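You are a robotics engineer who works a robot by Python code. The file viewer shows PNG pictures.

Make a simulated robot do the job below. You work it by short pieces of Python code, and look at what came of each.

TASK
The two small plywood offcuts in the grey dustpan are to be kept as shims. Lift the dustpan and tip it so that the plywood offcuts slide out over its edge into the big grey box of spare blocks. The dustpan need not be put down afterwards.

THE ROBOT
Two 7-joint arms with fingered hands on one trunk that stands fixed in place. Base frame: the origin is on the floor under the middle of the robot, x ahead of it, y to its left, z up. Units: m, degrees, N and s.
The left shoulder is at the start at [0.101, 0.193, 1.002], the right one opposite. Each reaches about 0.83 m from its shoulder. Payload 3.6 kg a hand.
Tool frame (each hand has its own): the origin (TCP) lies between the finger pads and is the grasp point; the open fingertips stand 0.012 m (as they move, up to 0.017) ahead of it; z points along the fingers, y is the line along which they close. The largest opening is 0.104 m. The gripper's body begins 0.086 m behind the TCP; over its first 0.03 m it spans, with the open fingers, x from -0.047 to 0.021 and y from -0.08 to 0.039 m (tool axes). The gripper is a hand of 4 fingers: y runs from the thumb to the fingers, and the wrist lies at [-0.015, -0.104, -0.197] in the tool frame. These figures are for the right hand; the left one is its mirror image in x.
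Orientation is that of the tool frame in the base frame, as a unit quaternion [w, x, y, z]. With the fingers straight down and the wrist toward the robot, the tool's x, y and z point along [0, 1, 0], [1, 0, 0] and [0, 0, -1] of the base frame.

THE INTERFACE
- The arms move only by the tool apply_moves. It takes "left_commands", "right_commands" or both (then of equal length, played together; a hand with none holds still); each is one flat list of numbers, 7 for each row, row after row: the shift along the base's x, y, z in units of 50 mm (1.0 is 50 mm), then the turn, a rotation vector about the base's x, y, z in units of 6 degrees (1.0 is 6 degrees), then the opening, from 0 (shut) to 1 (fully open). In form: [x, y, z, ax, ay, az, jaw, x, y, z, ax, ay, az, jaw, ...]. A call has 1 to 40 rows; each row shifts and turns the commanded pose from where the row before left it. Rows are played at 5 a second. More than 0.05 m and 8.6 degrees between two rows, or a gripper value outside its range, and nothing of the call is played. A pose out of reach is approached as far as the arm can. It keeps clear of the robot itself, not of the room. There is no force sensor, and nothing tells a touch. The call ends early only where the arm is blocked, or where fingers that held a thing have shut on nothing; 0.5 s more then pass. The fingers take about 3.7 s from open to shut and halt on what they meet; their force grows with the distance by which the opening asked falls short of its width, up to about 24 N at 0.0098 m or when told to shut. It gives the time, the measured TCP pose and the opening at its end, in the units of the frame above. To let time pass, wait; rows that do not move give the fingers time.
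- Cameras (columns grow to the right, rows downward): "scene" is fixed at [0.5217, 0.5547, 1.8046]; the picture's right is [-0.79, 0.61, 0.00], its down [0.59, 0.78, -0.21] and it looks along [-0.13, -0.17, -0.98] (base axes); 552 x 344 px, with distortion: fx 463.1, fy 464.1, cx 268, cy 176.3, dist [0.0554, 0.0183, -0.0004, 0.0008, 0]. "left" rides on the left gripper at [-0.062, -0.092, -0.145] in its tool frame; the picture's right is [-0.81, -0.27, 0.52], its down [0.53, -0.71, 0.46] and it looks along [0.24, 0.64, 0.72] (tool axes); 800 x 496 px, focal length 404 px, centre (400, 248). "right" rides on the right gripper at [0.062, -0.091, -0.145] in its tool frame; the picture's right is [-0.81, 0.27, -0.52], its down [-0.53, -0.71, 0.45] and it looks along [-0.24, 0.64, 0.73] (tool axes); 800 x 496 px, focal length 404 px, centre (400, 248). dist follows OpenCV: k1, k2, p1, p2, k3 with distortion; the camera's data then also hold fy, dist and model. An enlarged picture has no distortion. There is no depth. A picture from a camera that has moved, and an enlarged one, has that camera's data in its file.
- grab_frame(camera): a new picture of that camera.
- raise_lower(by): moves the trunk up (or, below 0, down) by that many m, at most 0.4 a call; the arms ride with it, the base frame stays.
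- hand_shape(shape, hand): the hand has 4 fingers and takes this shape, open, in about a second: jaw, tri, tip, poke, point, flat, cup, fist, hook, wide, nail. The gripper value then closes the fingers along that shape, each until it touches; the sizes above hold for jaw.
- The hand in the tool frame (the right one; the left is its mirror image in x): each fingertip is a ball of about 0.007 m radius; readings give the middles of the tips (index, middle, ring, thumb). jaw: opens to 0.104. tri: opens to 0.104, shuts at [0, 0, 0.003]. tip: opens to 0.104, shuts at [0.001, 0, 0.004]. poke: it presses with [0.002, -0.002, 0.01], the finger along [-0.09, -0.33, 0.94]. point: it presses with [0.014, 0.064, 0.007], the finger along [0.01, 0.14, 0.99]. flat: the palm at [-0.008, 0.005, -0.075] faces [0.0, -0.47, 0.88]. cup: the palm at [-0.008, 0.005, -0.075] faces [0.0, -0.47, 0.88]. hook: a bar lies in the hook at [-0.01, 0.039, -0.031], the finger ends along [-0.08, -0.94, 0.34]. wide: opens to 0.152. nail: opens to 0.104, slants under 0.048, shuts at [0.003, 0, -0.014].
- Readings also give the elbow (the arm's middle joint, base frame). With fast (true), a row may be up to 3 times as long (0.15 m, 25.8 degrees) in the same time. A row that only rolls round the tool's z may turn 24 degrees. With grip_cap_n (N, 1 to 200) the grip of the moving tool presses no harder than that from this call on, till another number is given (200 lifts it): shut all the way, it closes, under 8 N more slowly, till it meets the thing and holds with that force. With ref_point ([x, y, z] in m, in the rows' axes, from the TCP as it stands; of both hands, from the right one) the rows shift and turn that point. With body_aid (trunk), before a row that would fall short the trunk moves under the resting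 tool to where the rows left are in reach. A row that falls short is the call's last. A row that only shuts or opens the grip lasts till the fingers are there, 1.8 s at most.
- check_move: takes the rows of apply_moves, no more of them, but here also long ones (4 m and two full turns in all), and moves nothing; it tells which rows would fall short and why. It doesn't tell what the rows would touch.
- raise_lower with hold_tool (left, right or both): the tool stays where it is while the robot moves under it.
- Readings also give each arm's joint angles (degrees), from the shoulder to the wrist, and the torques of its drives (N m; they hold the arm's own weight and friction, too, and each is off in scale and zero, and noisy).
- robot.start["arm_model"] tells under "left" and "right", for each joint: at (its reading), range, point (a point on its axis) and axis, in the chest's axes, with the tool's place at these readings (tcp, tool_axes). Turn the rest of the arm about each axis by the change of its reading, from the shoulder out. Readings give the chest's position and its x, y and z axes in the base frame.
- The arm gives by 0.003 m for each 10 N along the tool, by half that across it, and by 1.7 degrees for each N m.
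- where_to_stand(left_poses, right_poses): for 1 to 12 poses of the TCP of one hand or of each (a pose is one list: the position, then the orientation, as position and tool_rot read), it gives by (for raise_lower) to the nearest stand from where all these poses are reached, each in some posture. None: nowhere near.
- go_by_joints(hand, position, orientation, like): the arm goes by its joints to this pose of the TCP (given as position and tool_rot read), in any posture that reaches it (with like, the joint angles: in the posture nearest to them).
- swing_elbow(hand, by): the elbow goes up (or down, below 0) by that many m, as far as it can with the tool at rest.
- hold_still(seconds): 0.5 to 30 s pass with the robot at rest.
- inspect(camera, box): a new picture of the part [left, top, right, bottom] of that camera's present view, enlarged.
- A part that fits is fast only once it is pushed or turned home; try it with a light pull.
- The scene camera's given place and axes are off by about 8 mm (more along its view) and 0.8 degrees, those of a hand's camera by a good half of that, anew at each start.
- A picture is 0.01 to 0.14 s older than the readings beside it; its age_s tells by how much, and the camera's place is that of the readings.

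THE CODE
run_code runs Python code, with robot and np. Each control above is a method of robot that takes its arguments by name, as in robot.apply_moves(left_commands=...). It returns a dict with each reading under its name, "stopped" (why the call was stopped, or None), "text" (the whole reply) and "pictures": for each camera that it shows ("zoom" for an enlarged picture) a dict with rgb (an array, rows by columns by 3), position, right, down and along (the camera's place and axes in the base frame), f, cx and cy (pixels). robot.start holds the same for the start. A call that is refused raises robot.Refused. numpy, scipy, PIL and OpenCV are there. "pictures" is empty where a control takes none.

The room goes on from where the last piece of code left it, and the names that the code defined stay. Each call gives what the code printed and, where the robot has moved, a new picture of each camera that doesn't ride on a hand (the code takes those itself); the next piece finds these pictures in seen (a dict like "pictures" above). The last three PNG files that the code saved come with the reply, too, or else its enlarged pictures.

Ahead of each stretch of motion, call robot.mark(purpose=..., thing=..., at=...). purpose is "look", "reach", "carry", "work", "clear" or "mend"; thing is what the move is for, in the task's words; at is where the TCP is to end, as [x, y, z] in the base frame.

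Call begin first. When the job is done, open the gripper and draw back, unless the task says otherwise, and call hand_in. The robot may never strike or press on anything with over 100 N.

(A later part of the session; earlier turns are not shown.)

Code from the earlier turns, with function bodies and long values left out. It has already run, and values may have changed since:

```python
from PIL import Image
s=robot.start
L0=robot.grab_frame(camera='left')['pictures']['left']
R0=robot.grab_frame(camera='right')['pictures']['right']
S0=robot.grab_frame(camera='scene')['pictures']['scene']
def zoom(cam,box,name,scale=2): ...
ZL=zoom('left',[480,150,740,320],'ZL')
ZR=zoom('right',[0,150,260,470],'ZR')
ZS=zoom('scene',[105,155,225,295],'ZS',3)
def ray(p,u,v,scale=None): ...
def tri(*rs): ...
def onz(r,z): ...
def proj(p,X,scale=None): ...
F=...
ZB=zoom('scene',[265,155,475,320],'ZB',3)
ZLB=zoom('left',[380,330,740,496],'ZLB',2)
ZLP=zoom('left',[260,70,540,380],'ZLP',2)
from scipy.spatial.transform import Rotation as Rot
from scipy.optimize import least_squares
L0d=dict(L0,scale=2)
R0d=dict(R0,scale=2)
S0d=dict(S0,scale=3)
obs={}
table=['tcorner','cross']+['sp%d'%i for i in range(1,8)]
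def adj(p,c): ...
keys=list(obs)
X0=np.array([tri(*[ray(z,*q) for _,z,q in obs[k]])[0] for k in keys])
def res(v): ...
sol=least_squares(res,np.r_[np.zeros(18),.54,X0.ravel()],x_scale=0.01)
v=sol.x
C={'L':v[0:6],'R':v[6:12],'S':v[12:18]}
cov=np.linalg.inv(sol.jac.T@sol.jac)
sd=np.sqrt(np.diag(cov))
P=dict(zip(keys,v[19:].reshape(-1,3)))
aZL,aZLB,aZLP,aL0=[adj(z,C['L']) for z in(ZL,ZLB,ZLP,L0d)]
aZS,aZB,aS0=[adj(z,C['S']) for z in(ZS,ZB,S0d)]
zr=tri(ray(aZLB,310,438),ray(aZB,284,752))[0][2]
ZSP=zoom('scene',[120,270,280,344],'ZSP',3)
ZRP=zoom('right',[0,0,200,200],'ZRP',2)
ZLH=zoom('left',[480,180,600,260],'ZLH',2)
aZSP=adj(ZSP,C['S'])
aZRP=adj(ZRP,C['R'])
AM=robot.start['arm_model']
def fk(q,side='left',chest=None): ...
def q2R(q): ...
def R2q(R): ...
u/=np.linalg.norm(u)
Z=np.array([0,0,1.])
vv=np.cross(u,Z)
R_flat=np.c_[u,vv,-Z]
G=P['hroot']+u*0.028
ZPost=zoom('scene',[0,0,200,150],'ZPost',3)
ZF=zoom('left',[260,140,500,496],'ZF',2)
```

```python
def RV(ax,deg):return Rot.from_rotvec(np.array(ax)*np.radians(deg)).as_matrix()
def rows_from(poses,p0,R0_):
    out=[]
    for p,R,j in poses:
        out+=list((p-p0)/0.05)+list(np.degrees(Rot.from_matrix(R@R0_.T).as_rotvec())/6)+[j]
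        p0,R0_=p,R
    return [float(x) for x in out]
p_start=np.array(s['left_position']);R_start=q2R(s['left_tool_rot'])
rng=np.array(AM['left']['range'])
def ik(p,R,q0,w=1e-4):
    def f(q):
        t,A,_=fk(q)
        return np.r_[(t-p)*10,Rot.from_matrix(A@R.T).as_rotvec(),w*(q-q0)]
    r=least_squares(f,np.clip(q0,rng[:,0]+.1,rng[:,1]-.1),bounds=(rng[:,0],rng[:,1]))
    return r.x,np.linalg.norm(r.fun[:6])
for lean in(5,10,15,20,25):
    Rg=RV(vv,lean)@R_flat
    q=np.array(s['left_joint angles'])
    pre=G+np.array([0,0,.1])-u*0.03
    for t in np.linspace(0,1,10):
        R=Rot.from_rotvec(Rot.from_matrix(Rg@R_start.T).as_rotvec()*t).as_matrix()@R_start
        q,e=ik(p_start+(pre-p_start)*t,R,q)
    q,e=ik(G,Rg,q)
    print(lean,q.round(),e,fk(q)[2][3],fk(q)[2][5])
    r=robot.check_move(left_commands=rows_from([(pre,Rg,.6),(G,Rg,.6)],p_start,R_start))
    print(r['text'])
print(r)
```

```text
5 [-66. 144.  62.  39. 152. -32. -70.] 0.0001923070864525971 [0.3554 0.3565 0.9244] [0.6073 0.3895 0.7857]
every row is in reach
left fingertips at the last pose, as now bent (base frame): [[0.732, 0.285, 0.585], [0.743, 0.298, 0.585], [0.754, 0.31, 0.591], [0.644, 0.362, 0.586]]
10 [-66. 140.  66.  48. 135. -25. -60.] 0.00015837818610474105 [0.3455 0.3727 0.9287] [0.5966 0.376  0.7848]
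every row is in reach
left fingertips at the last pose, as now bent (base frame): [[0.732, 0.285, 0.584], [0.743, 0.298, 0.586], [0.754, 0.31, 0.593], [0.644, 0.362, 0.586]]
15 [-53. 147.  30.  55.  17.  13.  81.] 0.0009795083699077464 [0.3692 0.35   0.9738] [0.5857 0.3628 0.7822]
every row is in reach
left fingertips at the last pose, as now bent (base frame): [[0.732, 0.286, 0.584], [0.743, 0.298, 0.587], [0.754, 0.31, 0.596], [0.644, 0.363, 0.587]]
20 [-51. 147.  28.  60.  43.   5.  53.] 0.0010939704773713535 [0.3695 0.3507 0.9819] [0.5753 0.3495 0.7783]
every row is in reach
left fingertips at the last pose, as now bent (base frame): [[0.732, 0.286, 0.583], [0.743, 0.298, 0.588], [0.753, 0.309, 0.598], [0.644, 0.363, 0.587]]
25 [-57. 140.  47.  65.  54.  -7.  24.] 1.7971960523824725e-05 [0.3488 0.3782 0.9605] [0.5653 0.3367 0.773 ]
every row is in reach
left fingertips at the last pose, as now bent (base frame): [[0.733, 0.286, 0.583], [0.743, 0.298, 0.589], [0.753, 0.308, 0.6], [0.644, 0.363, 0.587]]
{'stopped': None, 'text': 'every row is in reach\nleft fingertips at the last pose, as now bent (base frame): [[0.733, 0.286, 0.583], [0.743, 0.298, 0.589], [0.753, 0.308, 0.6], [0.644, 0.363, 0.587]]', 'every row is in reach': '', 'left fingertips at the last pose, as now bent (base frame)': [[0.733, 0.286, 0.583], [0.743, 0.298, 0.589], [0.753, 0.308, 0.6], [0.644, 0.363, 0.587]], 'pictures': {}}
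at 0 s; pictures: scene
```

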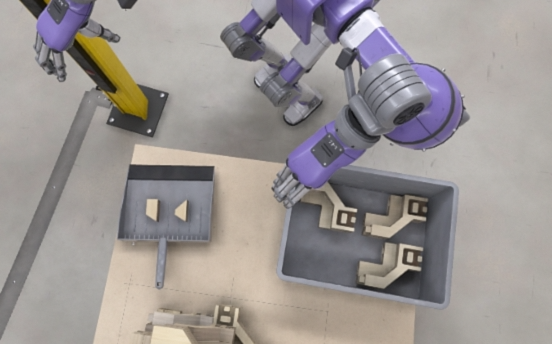

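```python
bA=np.array([0.4906,0.5629,0]);bB=np.array([0.2382,0.8349,0]);bC=np.array([0.0388,0.6506,0])
el=(bB-bA)/np.linalg.norm(bB-bA);es=np.cross(el,Z);print(el,es,bA@es,bC@es,bA@el,bB@el,G@es,G@el)
dyaw=np.degrees(np.arctan2(es[1],es[0])-np.arctan2(u[1],u[0]));print(dyaw)
def slerp(Ra,Rb,t):return Rot.from_rotvec(Rot.from_matrix(Rb@Ra.T).as_rotvec()*t).as_matrix()@Ra
def dik(q,p,R):
    q=q.copy()
    for it in range(6):
        t,A,_=fk(q);e=np.r_[p-t,0.3*Rot.from_matrix(R@A.T).as_rotvec()]
        J=np.zeros((6,7))
        for i in range(7):
            q2=q.copy();q2[i]+=0.1;t2,A2,_=fk(q2)
            J[:,i]=np.r_[t2-t,0.3*Rot.from_matrix(A2@A.T).as_rotvec()]/np.radians(.1)
        q=np.clip(q+np.degrees(J.T@np.linalg.solve(J@J.T+1e-4*np.eye(6),e)),rng[:,0],rng[:,1])
    return q,np.linalg.norm(e)
def sim(poses,p0,R0_,q):
    q=np.array(q,float)
    for p,R,j in poses:
        for t in np.linspace(0,1,12)[1:]:q,e=dik(q,p0+(p-p0)*t,slerp(R0_,R,t))
        print('  ',p,q.round(),round(e,4),'elbow',fk(q)[2][3]);p0,R0_=p,R
for lean in(12,18):
    Rg=RV(vv,lean)@R_flat
    pre=G+np.array([0,0,.1])-u*0.03
    T=es*0.77+el*(bA@el+0.16)+Z*0.82
    Rc=RV(Z,dyaw)@Rg
    poses=[(pre,Rg,.6),(G,Rg,.6),(G+Z*.22,RV(vv,-4)@Rg,.6),(T,RV(-el,-4)@Rc,.6),(T+Z*.02,RV(-el,35)@Rc,.6),(T+Z*.04,RV(-el,50)@Rc,.6),(T+Z*.07-es*.04,RV(-el,70)@Rc,.6)]
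    print(lean,robot.check_move(left_commands=rows_from(poses,p_start,R_start))['text'])
    sim(poses,p_start,R_start,s['left_joint angles'])
```

```text
[-0.6802  0.733   0.    ] [ 0.733   0.6802 -0.    ] 0.7425077384228821 0.4709813814973322 0.07891152249283236 0.4499772309596752 0.7280345464324472 -0.2304881213030495
-8.645450224793114
12 left hand would fall short: row 4 (row 4: the arm is stretched; short by 0.022 m and 0.0 degrees; another posture of the arm reaches the last pose; with body_aid the robot looks for a place from which the rows are in reach)
left fingertips at the last pose, as now bent (base frame): [[0.413, 0.63, 0.884], [0.416, 0.632, 0.901], [0.416, 0.63, 0.918], [0.333, 0.716, 0.89]]
   [0.6718 0.3028 0.688 ] [-42. 132.  49.  75. 113. -21. -27.] 0.0 elbow [0.3264 0.4078 1.0217]
   [0.6904 0.3263 0.588 ] [-66. 139.  68.  51. 126. -23. -54.] 0.0092 elbow [0.3421 0.378  0.9307]
   [0.6904 0.3263 0.808 ] [-35. 131.  60.  66. 122. -43. -37.] 0.0 elbow [0.3168 0.4127 1.0514]
   [0.4019 0.6989 0.82  ] [ -30.  101.   50.   25.  148.  -88. -109.] 0.0223 elbow [0.182  0.4943 1.0141]
   [0.4019 0.6989 0.84  ] [   1.   64.   67.   76.  101.  -67. -106.] 0.0 elbow [0.0403 0.484  0.9041]
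   [0.4019 0.6989 0.86  ] [   4.   55.   69.   85.   99.  -59. -115.] 0.0 elbow [0.0214 0.4642 0.8673]
   [0.3726 0.6717 0.89  ] [   8.   40.   74.   99.  101.  -54. -130.] 0.0 elbow [-0.003   0.4141  0.8056]
18 every row is in reach
left fingertips at the last pose, as now bent (base frame): [[0.414, 0.63, 0.884], [0.415, 0.631, 0.901], [0.414, 0.628, 0.918], [0.333, 0.716, 0.89]]
   [0.6718 0.3028 0.688 ] [-37. 135.  38.  80.  93. -14.  -5.] 0.0 elbow [0.3313 0.3994 1.0426]
   [0.6904 0.3263 0.588 ] [-63. 138.  61.  58. 111. -14. -37.] 0.0 elbow [0.3406 0.3835 0.9408]
   [0.6904 0.3263 0.808 ] [-33. 129.  58.  73. 111. -39. -29.] 0.0 elbow [0.3088 0.4191 1.0567]
   [0.4019 0.6989 0.82  ] [ -31.   99.   60.   26.  138.  -87. -110.] 0.0 elbow [0.1716 0.4969 1.0143]
   [0.4019 0.6989 0.84  ] [ -12.   62.   70.   80.  110.  -56. -112.] 0.0 elbow [0.0139 0.4811 0.9159]
   [0.4019 0.6989 0.86  ] [  -6.   54.   70.   87.  110.  -48. -123.] 0.0 elbow [-0.0037  0.4619  0.8801]
   [0.3726 0.6717 0.89  ] [   2.   39.   72.   99.  112.  -44. -142.] 0.0 elbow [-0.0238  0.4111  0.8145]
at 0 s; pictures: scene
```

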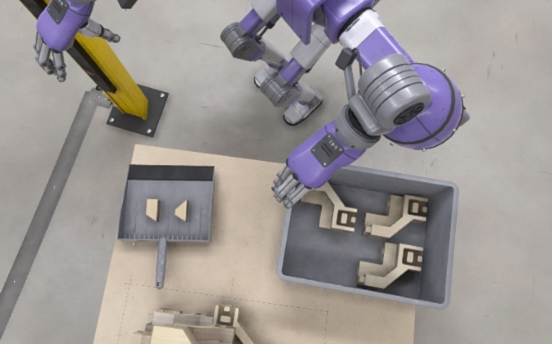

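```python
lean=17
Rg=RV(vv,lean)@R_flat
cur={'p':p_start.copy(),'R':R_start.copy(),'j':1.0}
def ease(t):return t*t*(3-2*t)
def play(poses,**kw):
    r=robot.apply_moves(left_commands=rows_from(poses,cur['p'],cur['R']),**kw)
    cur['p'],cur['R'],cur['j']=poses[-1]
    print('stopped',r['stopped']);
    for k in('clock','left_position','left_tool_rot','left_grip_width','left_fingertips','left_joint angles','left_joint torques','left_elbow','chest position','right_elbow'):print(k,r.get(k))
    print('err',np.array(r['left_position'])-cur['p'],np.degrees(Rot.from_matrix(q2R(r['left_tool_rot'])@cur['R'].T).as_rotvec()))
    return r
def line(p,R,j,n):
    return [(cur['p']+(p-cur['p'])*ease(t),slerp(cur['R'],R,ease(t)),cur['j']+(j-cur['j'])*t) for t in np.linspace(0,1,n+1)[1:]]
pre=G-Rg[:,2]*0.075
robot.mark(purpose='reach',thing='dustpan',at=[float(x) for x in G])
r1=play(line(pre,Rg,0.62,18))
L1=robot.grab_frame(camera='left')['pictures']['left'];L1=dict(L1,scale=2)
Image.fromarray(L1['rgb']).resize((1600,992),Image.LANCZOS).save('L1.png')
print({k:v for k,v in L1.items() if k!='rgb'})
for k in P:print(k,proj(L1,P[k]))
```

```text
stopped None
clock 4.1
left_position [0.6764, 0.309, 0.6595]
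left_tool_rot [-0.065, 0.889, 0.434, 0.132]
left_grip_width 0.0651
left_fingertips [[-0.0056, 0.0403, 0.0045], [0.0115, 0.0394, 0.0033], [0.0267, 0.0395, 0.0009], [-0.0004, -0.0401, 0.0029]]
left_joint angles [-42.8, 135.3, 42.3, 75.5, 98.3, -13.0, -12.1]
left_joint torques [15.63, 1.39, 6.34, -0.83, -0.18, 0.58, 0.13]
left_elbow [0.3386, 0.3974, 1.0193]
chest position [0.0864, 0.0007, 1.0147]
right_elbow [0.3898, -0.2268, 1.1151]
err [-0.0004 -0.0001 -0.0002] [-0.0283  0.0948  0.5458]
{'position': array([0.5407, 0.2856, 0.7802]), 'right': array([-0.6013, -0.3222, -0.7312]), 'down': array([-0.1654,  0.9455, -0.2806]), 'along': array([ 0.7817, -0.0477, -0.6218]), 'f': 403.8, 'cx': 400.0, 'cy': 248.0, 'age_s': 0.025, 'scale': 2}
hole [706.9446 859.8465]
lipA [1434.5661  -45.1913]
lipB [3290.908   646.1501]
backA [845.4959 406.6732]
backB [1249.5959 1253.6301]
hroot [981.3449 672.8715]
o1a [1100.2283  517.6631]
o1b [1288.1662  368.083 ]
o1c [1216.7215  300.3371]
o1d [1097.0909  406.9617]
o2a [1284.3344  777.549 ]
o2b [1567.9341  626.1741]
cross [771.8081 657.5239]
stepA [1293.3256   84.3129]
tcorner [1703.6799 -254.8469]
sp1 [1548.3241 1181.6074]
sp2 [1600.6675 1365.2504]
sp3 [1731.318    30.9748]
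sp4 [2537.5242 1206.8983]
sp5 [1796.1801 2097.354 ]
sp6 [1498.0885 1759.9745]
sp7 [24761.8898 15008.4439]
riv1 [1245.1794  156.0242]
riv2 [957.2216 347.6968]
riv3 [772.5099 472.9701]
at 4 s; pictures: scene, L1.png
```

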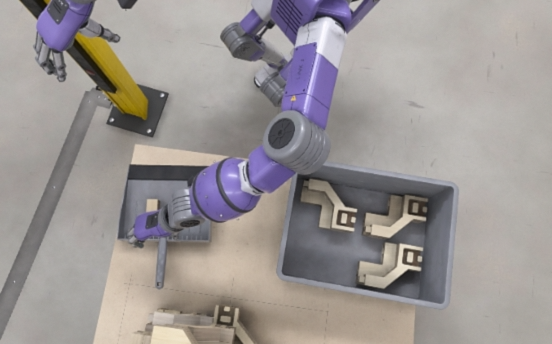

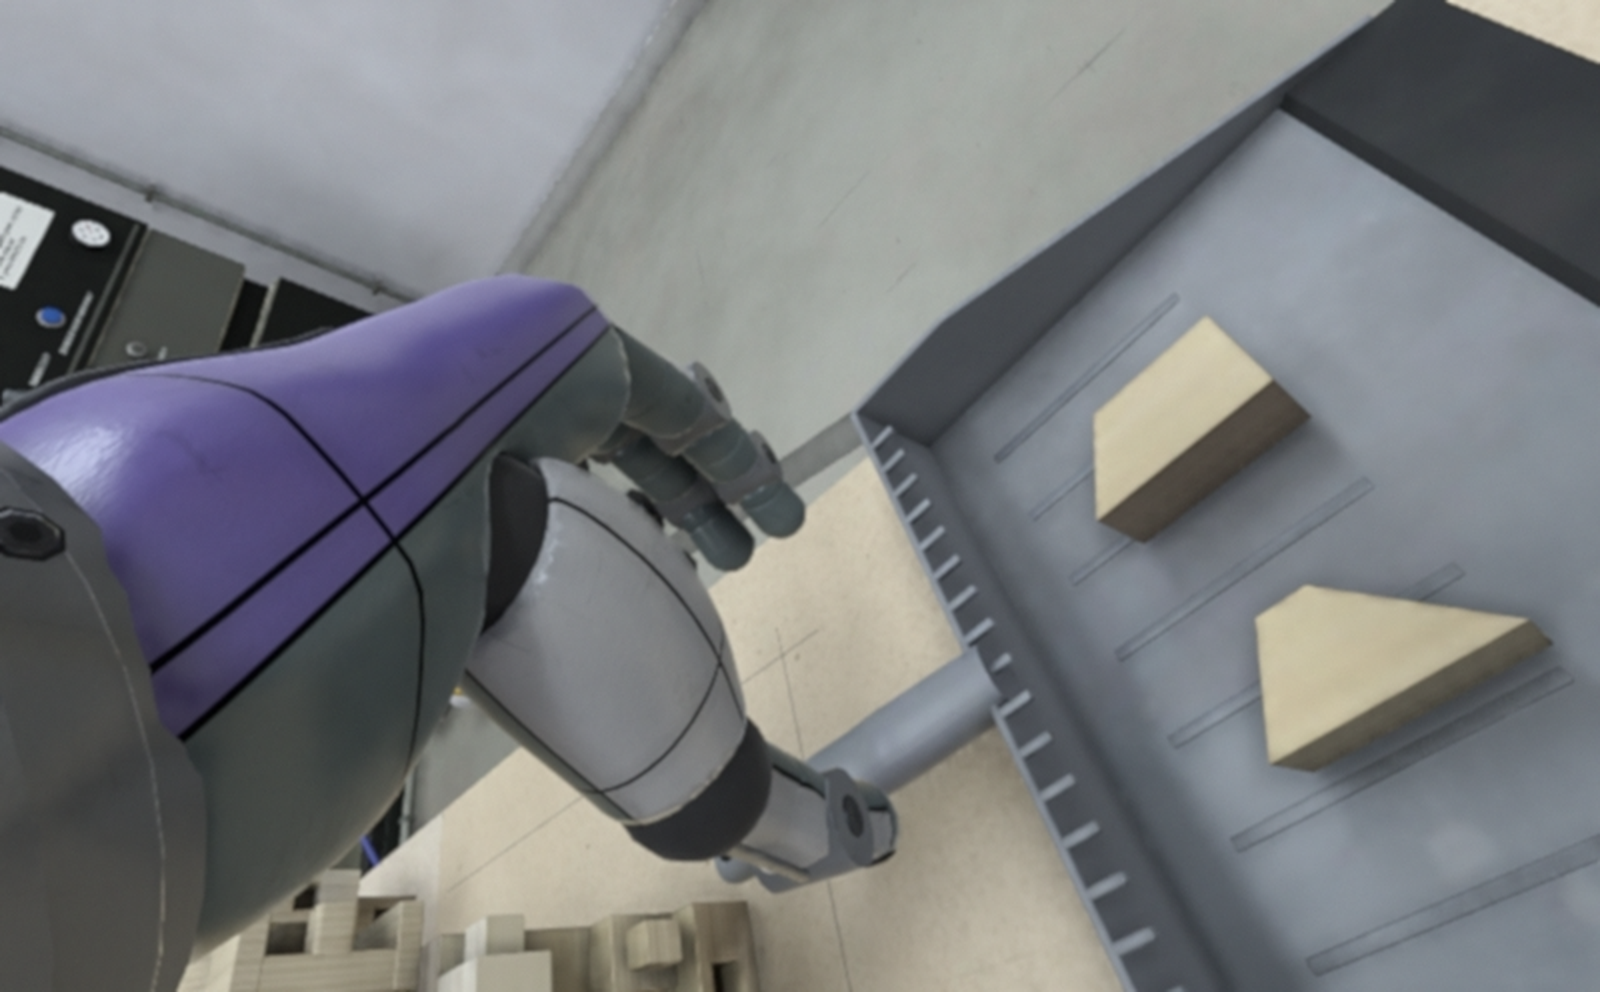

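```python
new={'backA':(854,413),'o1a':(1097,519),'o1b':(1271,378),'o1c':(1208,315),'o1d':(1094,416),'o2a':(1270,764),'o2b':(1528,619),'cross':(783,656),'stepA':(1280,109)}
obs2={k:list(v_) for k,v_ in obs.items()}
for k,q in new.items():obs2[k].append(('L',L1,q))
obs2['hroot'].append(('L',L1,(985,670)))
obs2['rib4a']=[('L',L1,(1120,654)),('L',ZL,(650,488)),('R',ZR,(288,397)),('S',ZS,(843,574))]
obs2['rib4b']=[('L',L1,(1369,483)),('L',ZL,(965,489)),('R',ZR,(345,570)),('S',ZS,(857,348))]
obs2['rib1a']=[('L',L1,(998,458)),('L',ZL,(685,244)),('R',ZR,(510,347)),('S',ZS,(600,570))]
obs2['rib1b']=[('L',L1,(1177,297)),('L',ZL,(989,227)),('R',ZR,(568,500)),('S',ZS,(618,342))]
obs2['o2c']=[('L',L1,(1305,585)),('L',ZL,(846,513)),('R',ZR,(257,513)),('S',ZS,(901,405))]
obs2['o2d']=[('L',L1,(1256,619)),('L',ZL,(790,513)),('R',ZR,(247,482)),('S',ZS,(898,443))]
obs2['o1bb']=[('L',L1,(1310,416)),('L',ZL,(978,412)),('R',ZR,(416,550)),('S',ZS,(790,342))]
def adj2(p,c):
    B=np.c_[p['right'],p['down'],p['along']]
    return adj(p,np.r_[B@c[:3],B@c[3:]])
keys=list(obs2)
X0=np.array([tri(*[ray(z,*q) for _,z,q in obs2[k]])[0] for k in keys])
def tipw(r,i,side='left'):return np.array(r[side+'_position'])+q2R(r[side+'_tool_rot'])@np.array(r[side+'_fingertips'][i])
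print('tips',[proj(L1,tipw(r1,i)) for i in range(4)],[proj(L0d,tipw(s,i)) for i in range(4)],[proj(R0d,tipw(s,i,'right')) for i in range(4)])
def res(v):
    C={'L':v[0:6],'R':v[6:12],'S':v[12:18]};zt=v[18];D=v[19:25];X=v[25:].reshape(-1,3)
    r=list(D[:3]/.001)+list(D[3:]/np.radians(.2))
    for n,(sp,sr) in(('L',(.003,.3)),('R',(.003,.3)),('S',(.006,.5))):
        r+=list(C[n][:3]/sp/np.array([1,1,1.5]))+list(C[n][3:]/np.radians(sr))
    for k,x in zip(keys,X):
        for cam,z,q in obs2[k]:
            e=(proj(adj2(z,C[cam]+(D if z is L1 else 0)),x)-q)/z['scale']/z['f']
            r+=list(e/(0.002 if z is L1 else 0.0008))
        if k in table:r.append((x[2]-zt)/0.0003)
    return np.array(r)
sol=least_squares(res,np.r_[np.zeros(18),.54,np.zeros(6),X0.ravel()],x_scale=0.01)
v=sol.x;C2={'L':v[0:6],'R':v[6:12],'S':v[12:18]};print(C2,v[18],v[19:25],sol.cost)
cov=np.linalg.inv(sol.jac.T@sol.jac);sd=np.sqrt(np.diag(cov))
P=dict(zip(keys,v[25:].reshape(-1,3)))
for i,k in enumerate(keys):print(k,P[k],sd[25+3*i:28+3*i])
aL1=adj2(L1,C2['L']+v[19:25])
ZH1=zoom('left',[330,200,560,460],'ZH1',2)
ZS1=zoom('scene',[105,185,225,295],'ZS1',3)
```

```text
tips [array([780.6642, 511.7787]), array([726.4033, 546.9523]), array([675.5468, 572.8696]), array([862.5134, 823.4541])] [array([760.3564, 458.6451]), array([713.1155, 491.4795]), array([657.5605, 516.7155]), array([897.6315, 925.6303])] [array([838.537 , 463.3238]), array([886.5149, 496.4525]), array([944.2231, 521.8448]), array([707.5737, 938.0201])]
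{'L': array([ 0.    , -0.0011, -0.0016,  0.0017, -0.0038,  0.0026]), 'R': array([ 0.002 ,  0.0005,  0.0066, -0.0003,  0.0034, -0.0043]), 'S': array([ 0.002 , -0.0042, -0.0121, -0.0002, -0.0039, -0.0019])} 0.5322949069755123 [ 0.0004  0.0001 -0.0006 -0.0006  0.      0.0006] 17.185866000920193
hole [0.7558 0.3956 0.5926] [0.0028 0.0022 0.0032]
lipA [0.6466 0.0639 0.533 ] [0.0026 0.0022 0.0036]
lipB [0.4577 0.2136 0.5327] [0.0024 0.002  0.0033]
backA [0.7807 0.232  0.5787] [0.0027 0.0022 0.0032]
backB [0.5906 0.3823 0.5784] [0.0028 0.002  0.004 ]
hroot [0.6822 0.3034 0.5835] [0.0026 0.0021 0.0031]
o1a [0.674  0.2513 0.5649] [0.0026 0.0021 0.0032]
o1b [0.6368 0.205  0.5663] [0.0025 0.002  0.0032]
o1c [0.6594 0.1868 0.5665] [0.0025 0.002  0.0032]
o1d [0.6852 0.2197 0.5661] [0.0026 0.0021 0.0032]
o2a [0.6119 0.2998 0.5643] [0.0026 0.002  0.0032]
o2b [0.5747 0.2535 0.5661] [0.0025 0.002  0.0032]
cross [0.8288 0.3399 0.5323] [0.003  0.0023 0.0032]
stepA [0.6746 0.0992 0.5348] [0.0026 0.0022 0.0033]
tcorner [0.6007 0.0239 0.5323] [0.0025 0.0022 0.0032]
sp1 [0.5604 0.3546 0.5323] [0.0026 0.002  0.0032]
sp2 [0.5484 0.3779 0.5323] [0.0026 0.002  0.0032]
sp3 [0.581  0.1078 0.5323] [0.0025 0.0021 0.0032]
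sp4 [0.4832 0.2928 0.5323] [0.0025 0.002  0.0032]
sp5 [0.5142 0.4476 0.5323] [0.0026 0.0021 0.0032]
sp6 [0.5477 0.4463 0.5323] [0.0027 0.0021 0.0032]
sp7 [0.3728 0.348  0.5323] [0.0025 0.002  0.0032]
riv1 [ 0.9843 -0.236   0.0113] [0.0056 0.0058 0.0102]
riv2 [ 1.2843 -0.0157  0.0165] [0.007  0.0048 0.0094]
riv3 [1.5897 0.2026 0.0109] [0.0117 0.0047 0.0119]
rib4a [0.6712 0.2877 0.535 ] [0.0027 0.0021 0.0033]
rib4b [0.6181 0.222  0.536 ] [0.0025 0.002  0.0033]
rib1a [0.7414 0.2319 0.5358] [0.0027 0.0022 0.0033]
rib1b [0.6882 0.1664 0.5372] [0.0026 0.0021 0.0033]
o2c [0.6153 0.2564 0.565 ] [0.0025 0.002  0.0032]
o2d [0.6241 0.2675 0.5645] [0.0025 0.002  0.0032]
o1bb [0.6375 0.2047 0.536 ] [0.0025 0.0021 0.0033]
ZH1 (496, 800, 3) 770.3 314.2 91.6
ZS1 (347, 552, 3) 1468.3 600.6 -27.6
at 4 s; pictures: ZH1.png, ZS1.png
```

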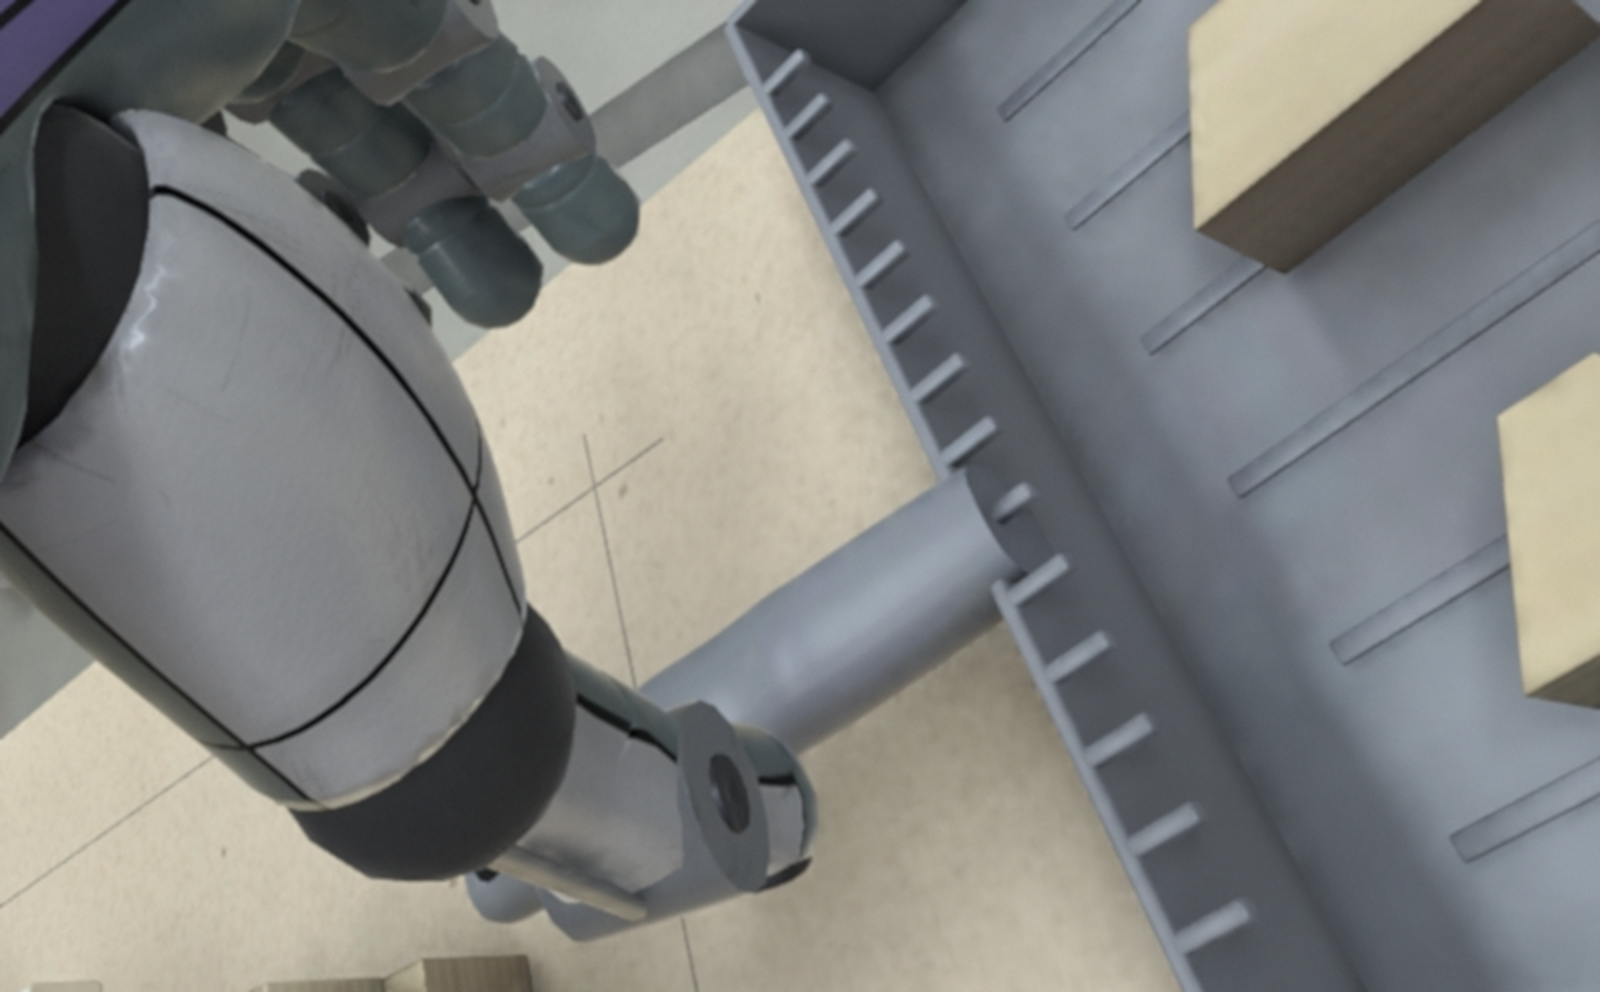

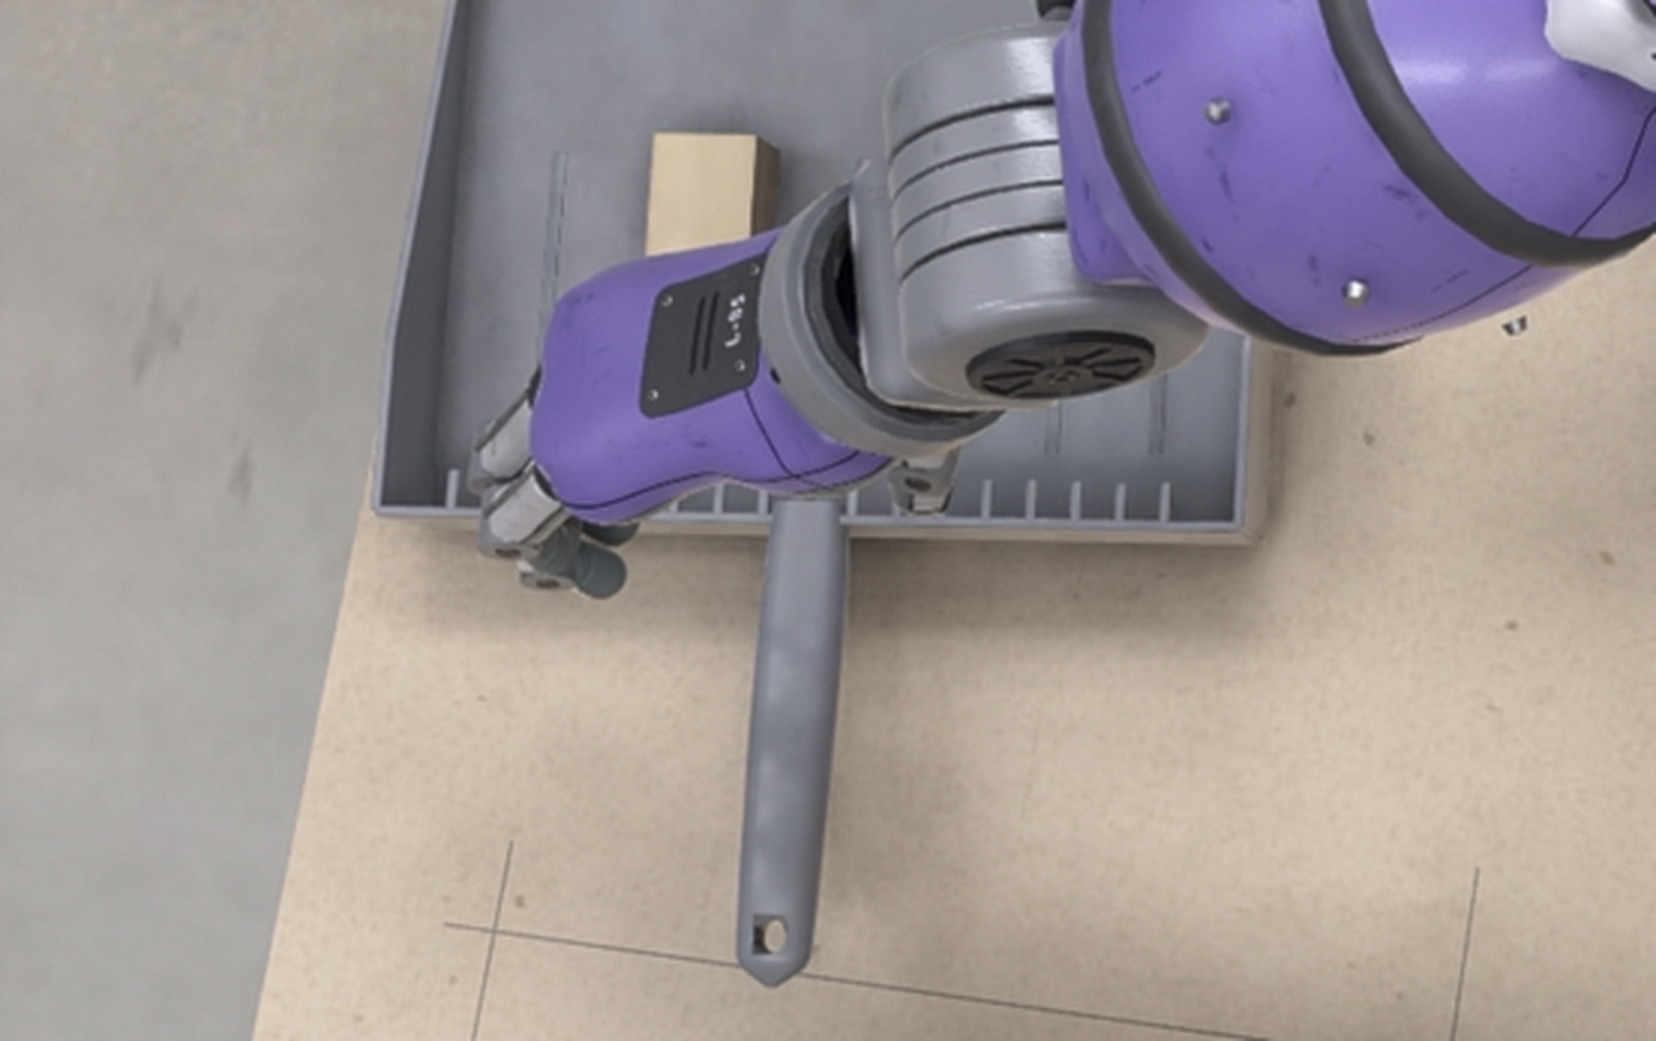

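```python
known=[('S',ZS1,(599,572),tipw(r1,2)),('L',ZH1,(594,219),tipw(r1,0)),('L',ZH1,(494,280),tipw(r1,1)),('L',ZF,(803,254),tipw(s,0)),('L',ZF,(736,299),tipw(s,1)),
       ('R',ZR,(1289,243),tipw(s,0,'right')),('R',ZR,(1366,296),tipw(s,1,'right')),('S',ZPost,(528,543),tipw(s,0,'right')),('S',ZPost,(900,268),tipw(s,3,'right'))]
def res2(v):
    C={'L':v[0:6],'R':v[6:12],'S':v[12:18]};r=[]
    for cam,z,q,X in known:
        d=np.linalg.norm(X-z['position'])
        r+=list((proj(adj2(z,C[cam]),X)-q)/z['scale']/z['f']*d/0.0012)
    return np.r_[res(v),r]
sol=least_squares(res2,v,x_scale=0.01)
v=sol.x;C2={'L':v[0:6],'R':v[6:12],'S':v[12:18]};print(C2,v[18],v[19:25],sol.cost,sol.fun[-18:])
cov=np.linalg.inv(sol.jac.T@sol.jac);sd=np.sqrt(np.diag(cov))
P=dict(zip(keys,v[25:].reshape(-1,3)));zt=v[18]
for i,k in enumerate(keys):
    if k in('hole','hroot','lipA','lipB','backA','backB','riv1'):print(k,P[k],sd[25+3*i:28+3*i])
cL=C2['L'];cS=C2['S'];cR=C2['R']
u=(P['backA']+P['backB']-P['lipA']-P['lipB']);u[2]=0;u/=np.linalg.norm(u);vv=np.cross(u,Z)
Bk=(P['backA']+P['backB'])/2;print(u,Bk)
# silhouette lines -> ellipse at the grip section
sil=[(adj2(ZH1,cL+v[19:25]),(940,484),(790,583)),(adj2(ZH1,cL+v[19:25]),(1003,622),(802,752)),
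     (adj2(ZS1,cS),(772,530),(759,640)),(adj2(ZS1,cS),(850,545),(845,640)),
     (adj2(ZLH,cL),(1110,459),(850,447)),(adj2(ZLH,cL),(1080,614),(850,611)),
     (adj2(ZR,cR),(232,305),(209,243)),(adj2(ZR,cR),(292,292),(271,233))]
sec=Bk+u*0.03
ls=[]
for z,a,b in sil:
    o,d1=ray(z,*a);_,d2=ray(z,*b);n=np.cross(d1,d2);n2=np.array([n@vv,n[2]]);c=n@(o-sec);k=np.linalg.norm(n2);ls.append((n2/k,c/k));print(n2/k,c/k)
e=least_squares(lambda x:[abs(n@x[:2]-c)-np.hypot(n[0]*x[2],n[1]*x[3]) for n,c in ls],[0,-.003,.012,.01]);print(e.x,e.fun,sec+vv*e.x[0]+Z*e.x[1])
```

```text
{'L': array([ 0.0007, -0.0005, -0.0027,  0.0005, -0.0051,  0.003 ]), 'R': array([ 0.0014,  0.0015,  0.006 ,  0.0003,  0.0022, -0.0041]), 'S': array([ 0.0033, -0.0068, -0.012 , -0.002 , -0.0037, -0.0028])} 0.5320018700296318 [ 0.0006  0.0002 -0.0006 -0.0009  0.0008  0.0008] 19.692477232691548 [ 0.4705  0.9435  0.0476 -0.2302 -0.1695  0.3947  0.0193 -0.2201  0.388  -0.1727  0.1479  0.0445  0.0587  0.0945  1.0499 -0.6638 -0.8998  0.0675]
hole [0.7543 0.3966 0.5925] [0.0014 0.001  0.0021]
lipA [0.6454 0.0648 0.5325] [0.0012 0.0012 0.0025]
lipB [0.4563 0.2144 0.5326] [0.001  0.0009 0.0021]
backA [0.7794 0.233  0.5784] [0.0014 0.001  0.0021]
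backB [0.5891 0.3831 0.5784] [0.0015 0.0009 0.0031]
hroot [0.6807 0.3043 0.5833] [0.0012 0.0008 0.002 ]
riv1 [ 0.9842 -0.2348  0.0083] [0.0042 0.0042 0.0082]
[0.6206 0.7841 0.    ] [0.6842 0.3081 0.5784]
[0.8923 0.4514] 0.010940440092804295
[0.9259 0.3778] -0.012287474072630101
[0.9723 0.2338] 0.011002486517738934
[0.977  0.2133] -0.012112277421163947
[0.8674 0.4976] 0.011007117736449877
[0.8753 0.4836] -0.012708813113433321
[0.9967 0.0814] -0.011103121680104919
[0.9943 0.1069] 0.01020619238860172
[-0.0003 -0.0012  0.011   0.0146] [-0.     -0.      0.0004  0.0004 -0.0001 -0.0001 -0.0003 -0.0003] [0.7026 0.3318 0.5772]
at 4 s; pictures: none, as the robot has not moved
```

```python
G=Bk+u*0.022;G[2]=0.5715
p0=cur['p'].copy()
n=8;poses=[]
for t in np.linspace(0,1,n+1)[1:]:
    a=ease(t);h=1-(1-a)**1.6
    p=p0+(G-p0)*np.array([h,h,a]);poses.append((p,Rg,0.62-0.2*t))
c=robot.check_move(left_commands=rows_from(poses,cur['p'],cur['R']));print(c['text'])
if 'every row is in reach' in c['text']:
    robot.mark(purpose='reach',thing='dustpan',at=[float(x) for x in G])
    r2=play(poses)
    ZH2=zoom('left',[300,180,560,440],'ZH2',2)
    a=adj2(ZH2,cL)
    for k in('hroot','backA','hole','o1a','rib4a'):print(k,proj(a,P[k]))
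    ZR2=zoom('right',[0,150,200,310],'ZR2',2)
    ZS2=zoom('scene',[120,215,205,295],'ZS2',3)
```

```text
every row is in reach
left fingertips at the last pose, as now bent (base frame): [[0.726, 0.296, 0.566], [0.736, 0.309, 0.571], [0.744, 0.32, 0.58], [0.666, 0.35, 0.569]]
stopped None
clock 6.3
left_position [0.6968, 0.3248, 0.5722]
left_tool_rot [-0.063, 0.891, 0.428, 0.134]
left_grip_width 0.0437
left_fingertips [[-0.0054, 0.0284, 0.004], [0.0109, 0.0296, 0.0036], [0.0284, 0.0298, -0.0005], [-0.0002, -0.0283, 0.0026]]
left_joint angles [-66.5, 141.0, 62.3, 51.0, 124.5, -15.5, -50.9]
left_joint torques [15.37, -2.26, 5.35, -0.75, -0.15, 0.51, 0.15]
left_elbow [0.3511, 0.3678, 0.9251]
chest position [0.0848, 0.0, 1.0148]
right_elbow [0.3898, -0.2268, 1.1151]
err [-0.0011 -0.0005  0.0007] [-0.0572 -0.1332 -0.2104]
ZH2 (496, 800, 3) 770.3 342.8 129.7
hroot [764.7106 398.4233]
backA [ 530.3278 -161.2139]
hole [155.5322 909.8947]
o1a [1080.0328    1.1012]
rib4a [1152.0666  385.6262]
ZR2 (496, 800, 3) 1251.8 1240.0 303.8
ZS2 (347, 552, 3) 2018.2 733.4 -167.4
at 6 s; pictures: scene, ZH2.png, ZR2.png, ZS2.png
```

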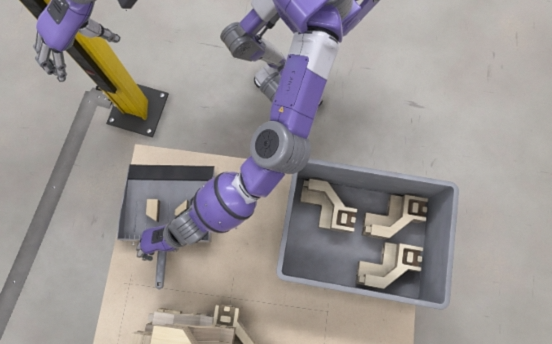

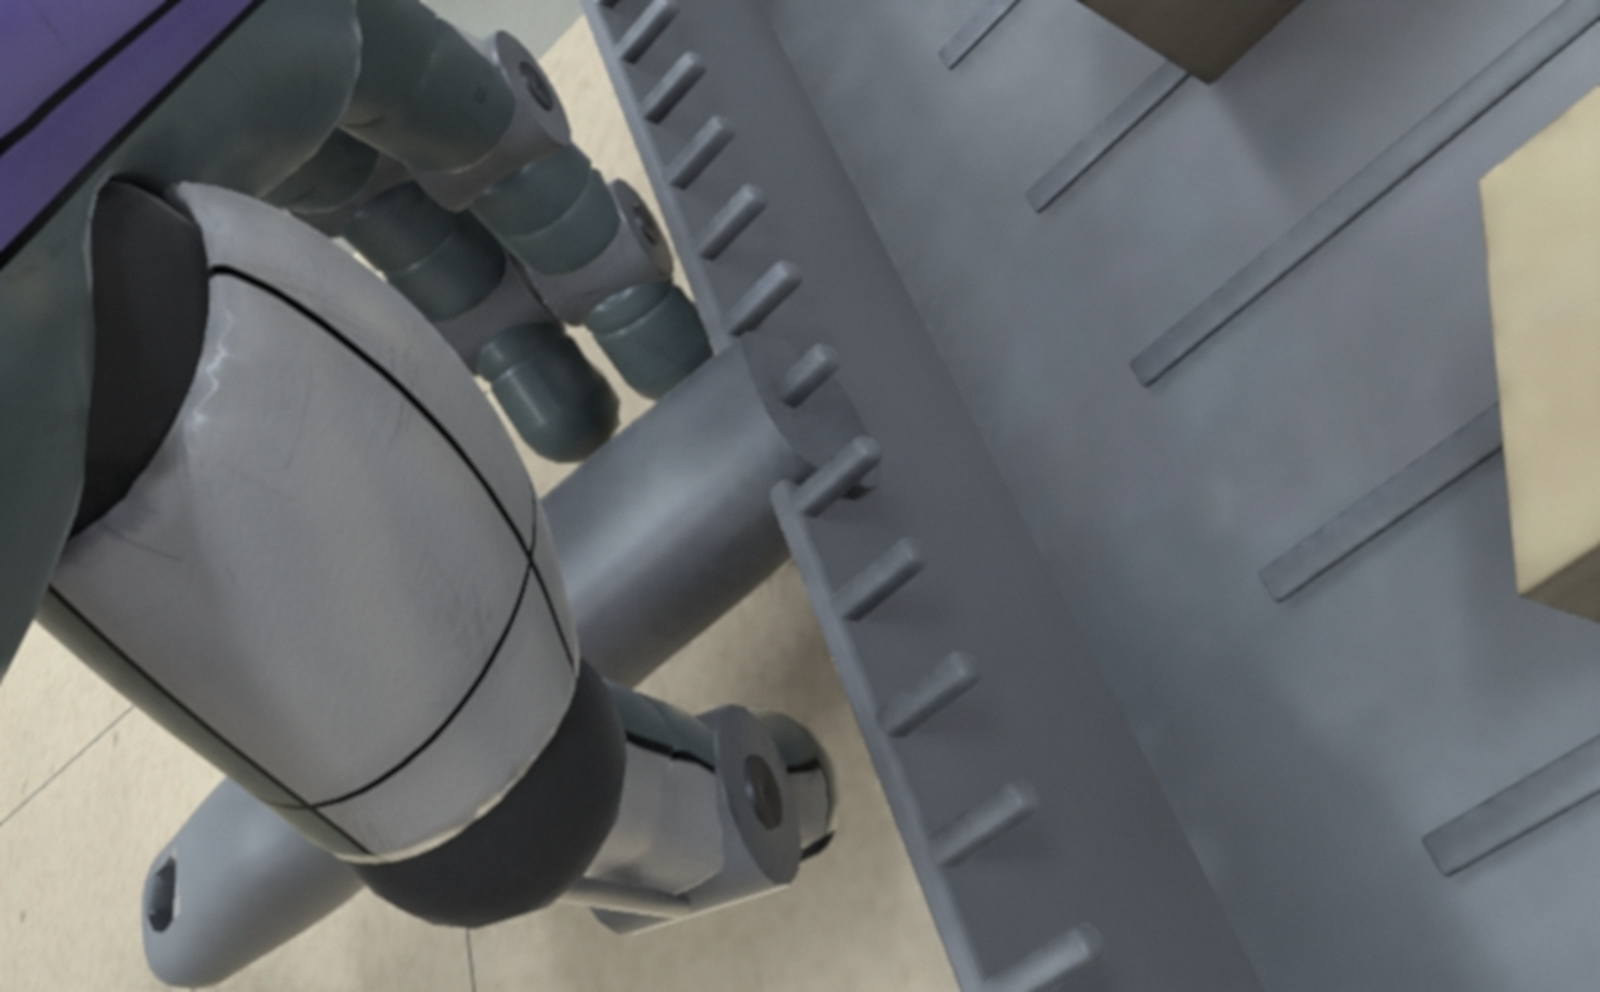

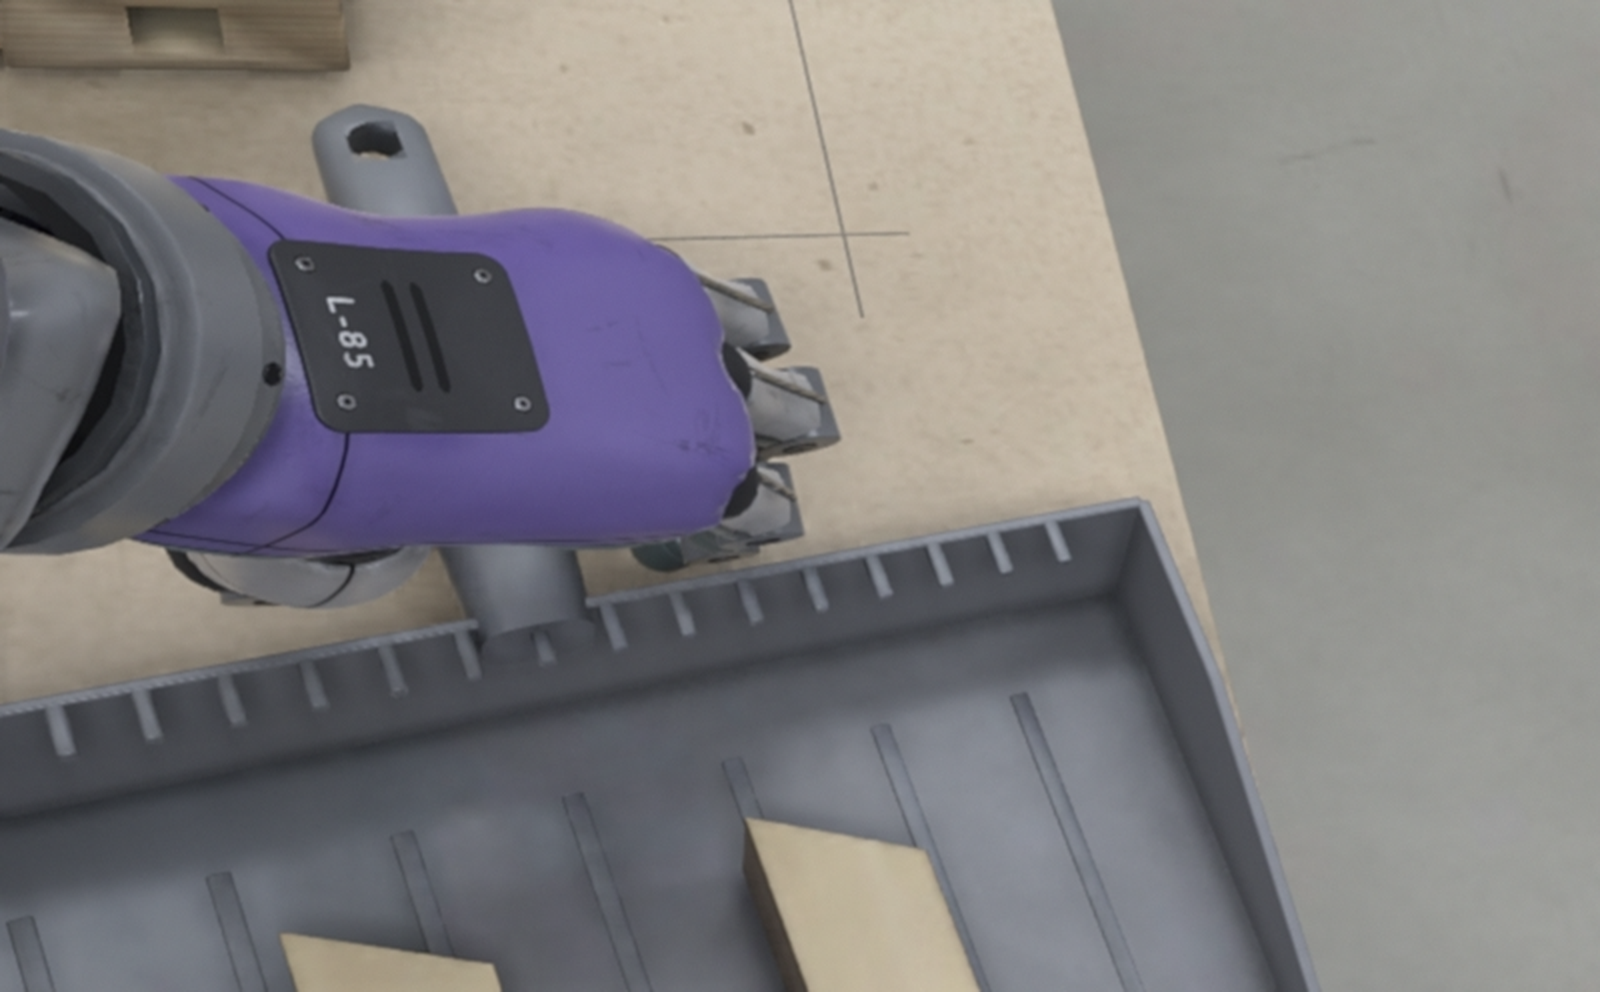

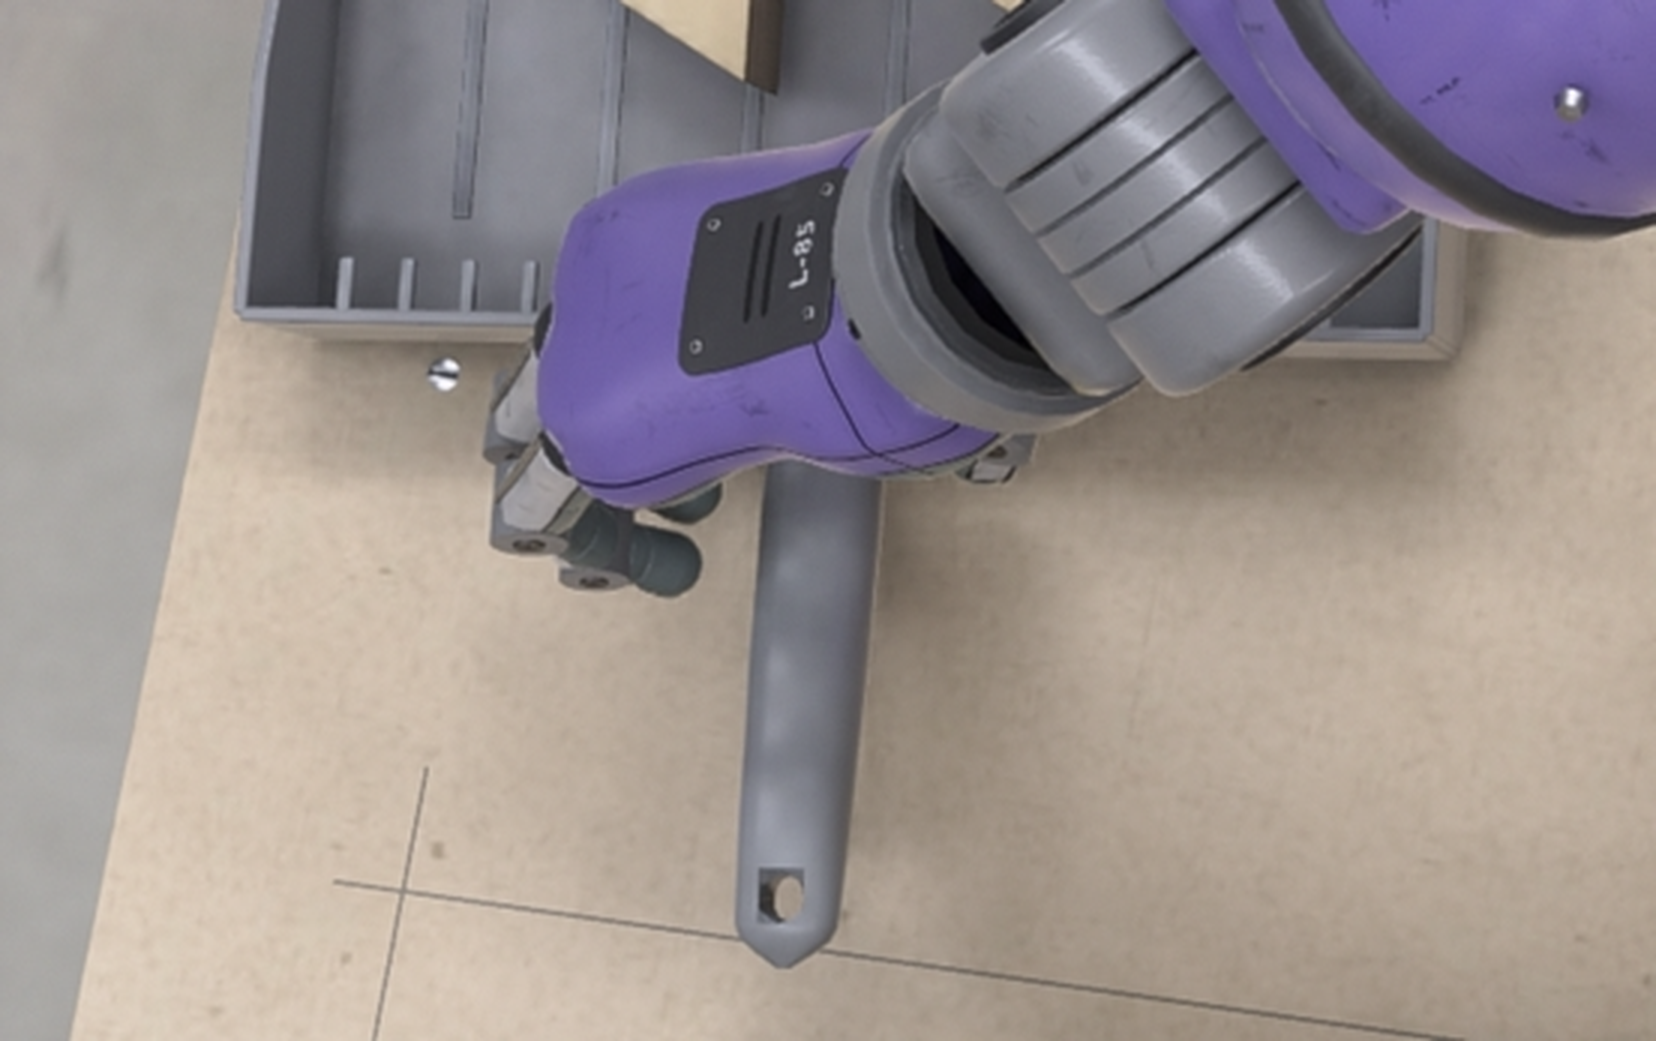

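```python
r3=play([(G,Rg,0.0),(G,Rg,0.0)])
L3=dict(robot.grab_frame(camera='left')['pictures']['left'],scale=2)
Image.fromarray(L3['rgb']).resize((1600,992),Image.LANCZOS).save('L3.png')
ZH3=zoom('left',[300,180,560,440],'ZH3',2)
ZS3=zoom('scene',[120,215,205,295],'ZS3',3)
```

```text
stopped None
clock 8.2
left_position [0.6964, 0.3247, 0.5721]
left_tool_rot [-0.064, 0.892, 0.428, 0.133]
left_grip_width 0.0152
left_fingertips [[-0.0061, 0.0136, 0.004], [0.0113, 0.0141, 0.0029], [0.0277, 0.0136, -0.0001], [0.0002, -0.0172, 0.0032]]
left_joint angles [-66.5, 140.9, 62.5, 51.1, 124.5, -15.7, -51.1]
left_joint torques [15.9, -1.78, 6.13, -0.73, 0.08, 0.43, 0.14]
left_elbow [0.3511, 0.3678, 0.9251]
chest position [0.0848, 0.0, 1.0148]
right_elbow [0.3898, -0.2268, 1.1151]
err [-0.0015 -0.0006  0.0006] [-0.0117  0.0334 -0.2368]
ZH3 (496, 800, 3) 770.3 342.8 129.7
ZS3 (347, 552, 3) 2018.2 733.4 -167.4
at 8 s; pictures: scene, L3.png, ZH3.png, ZS3.png
```

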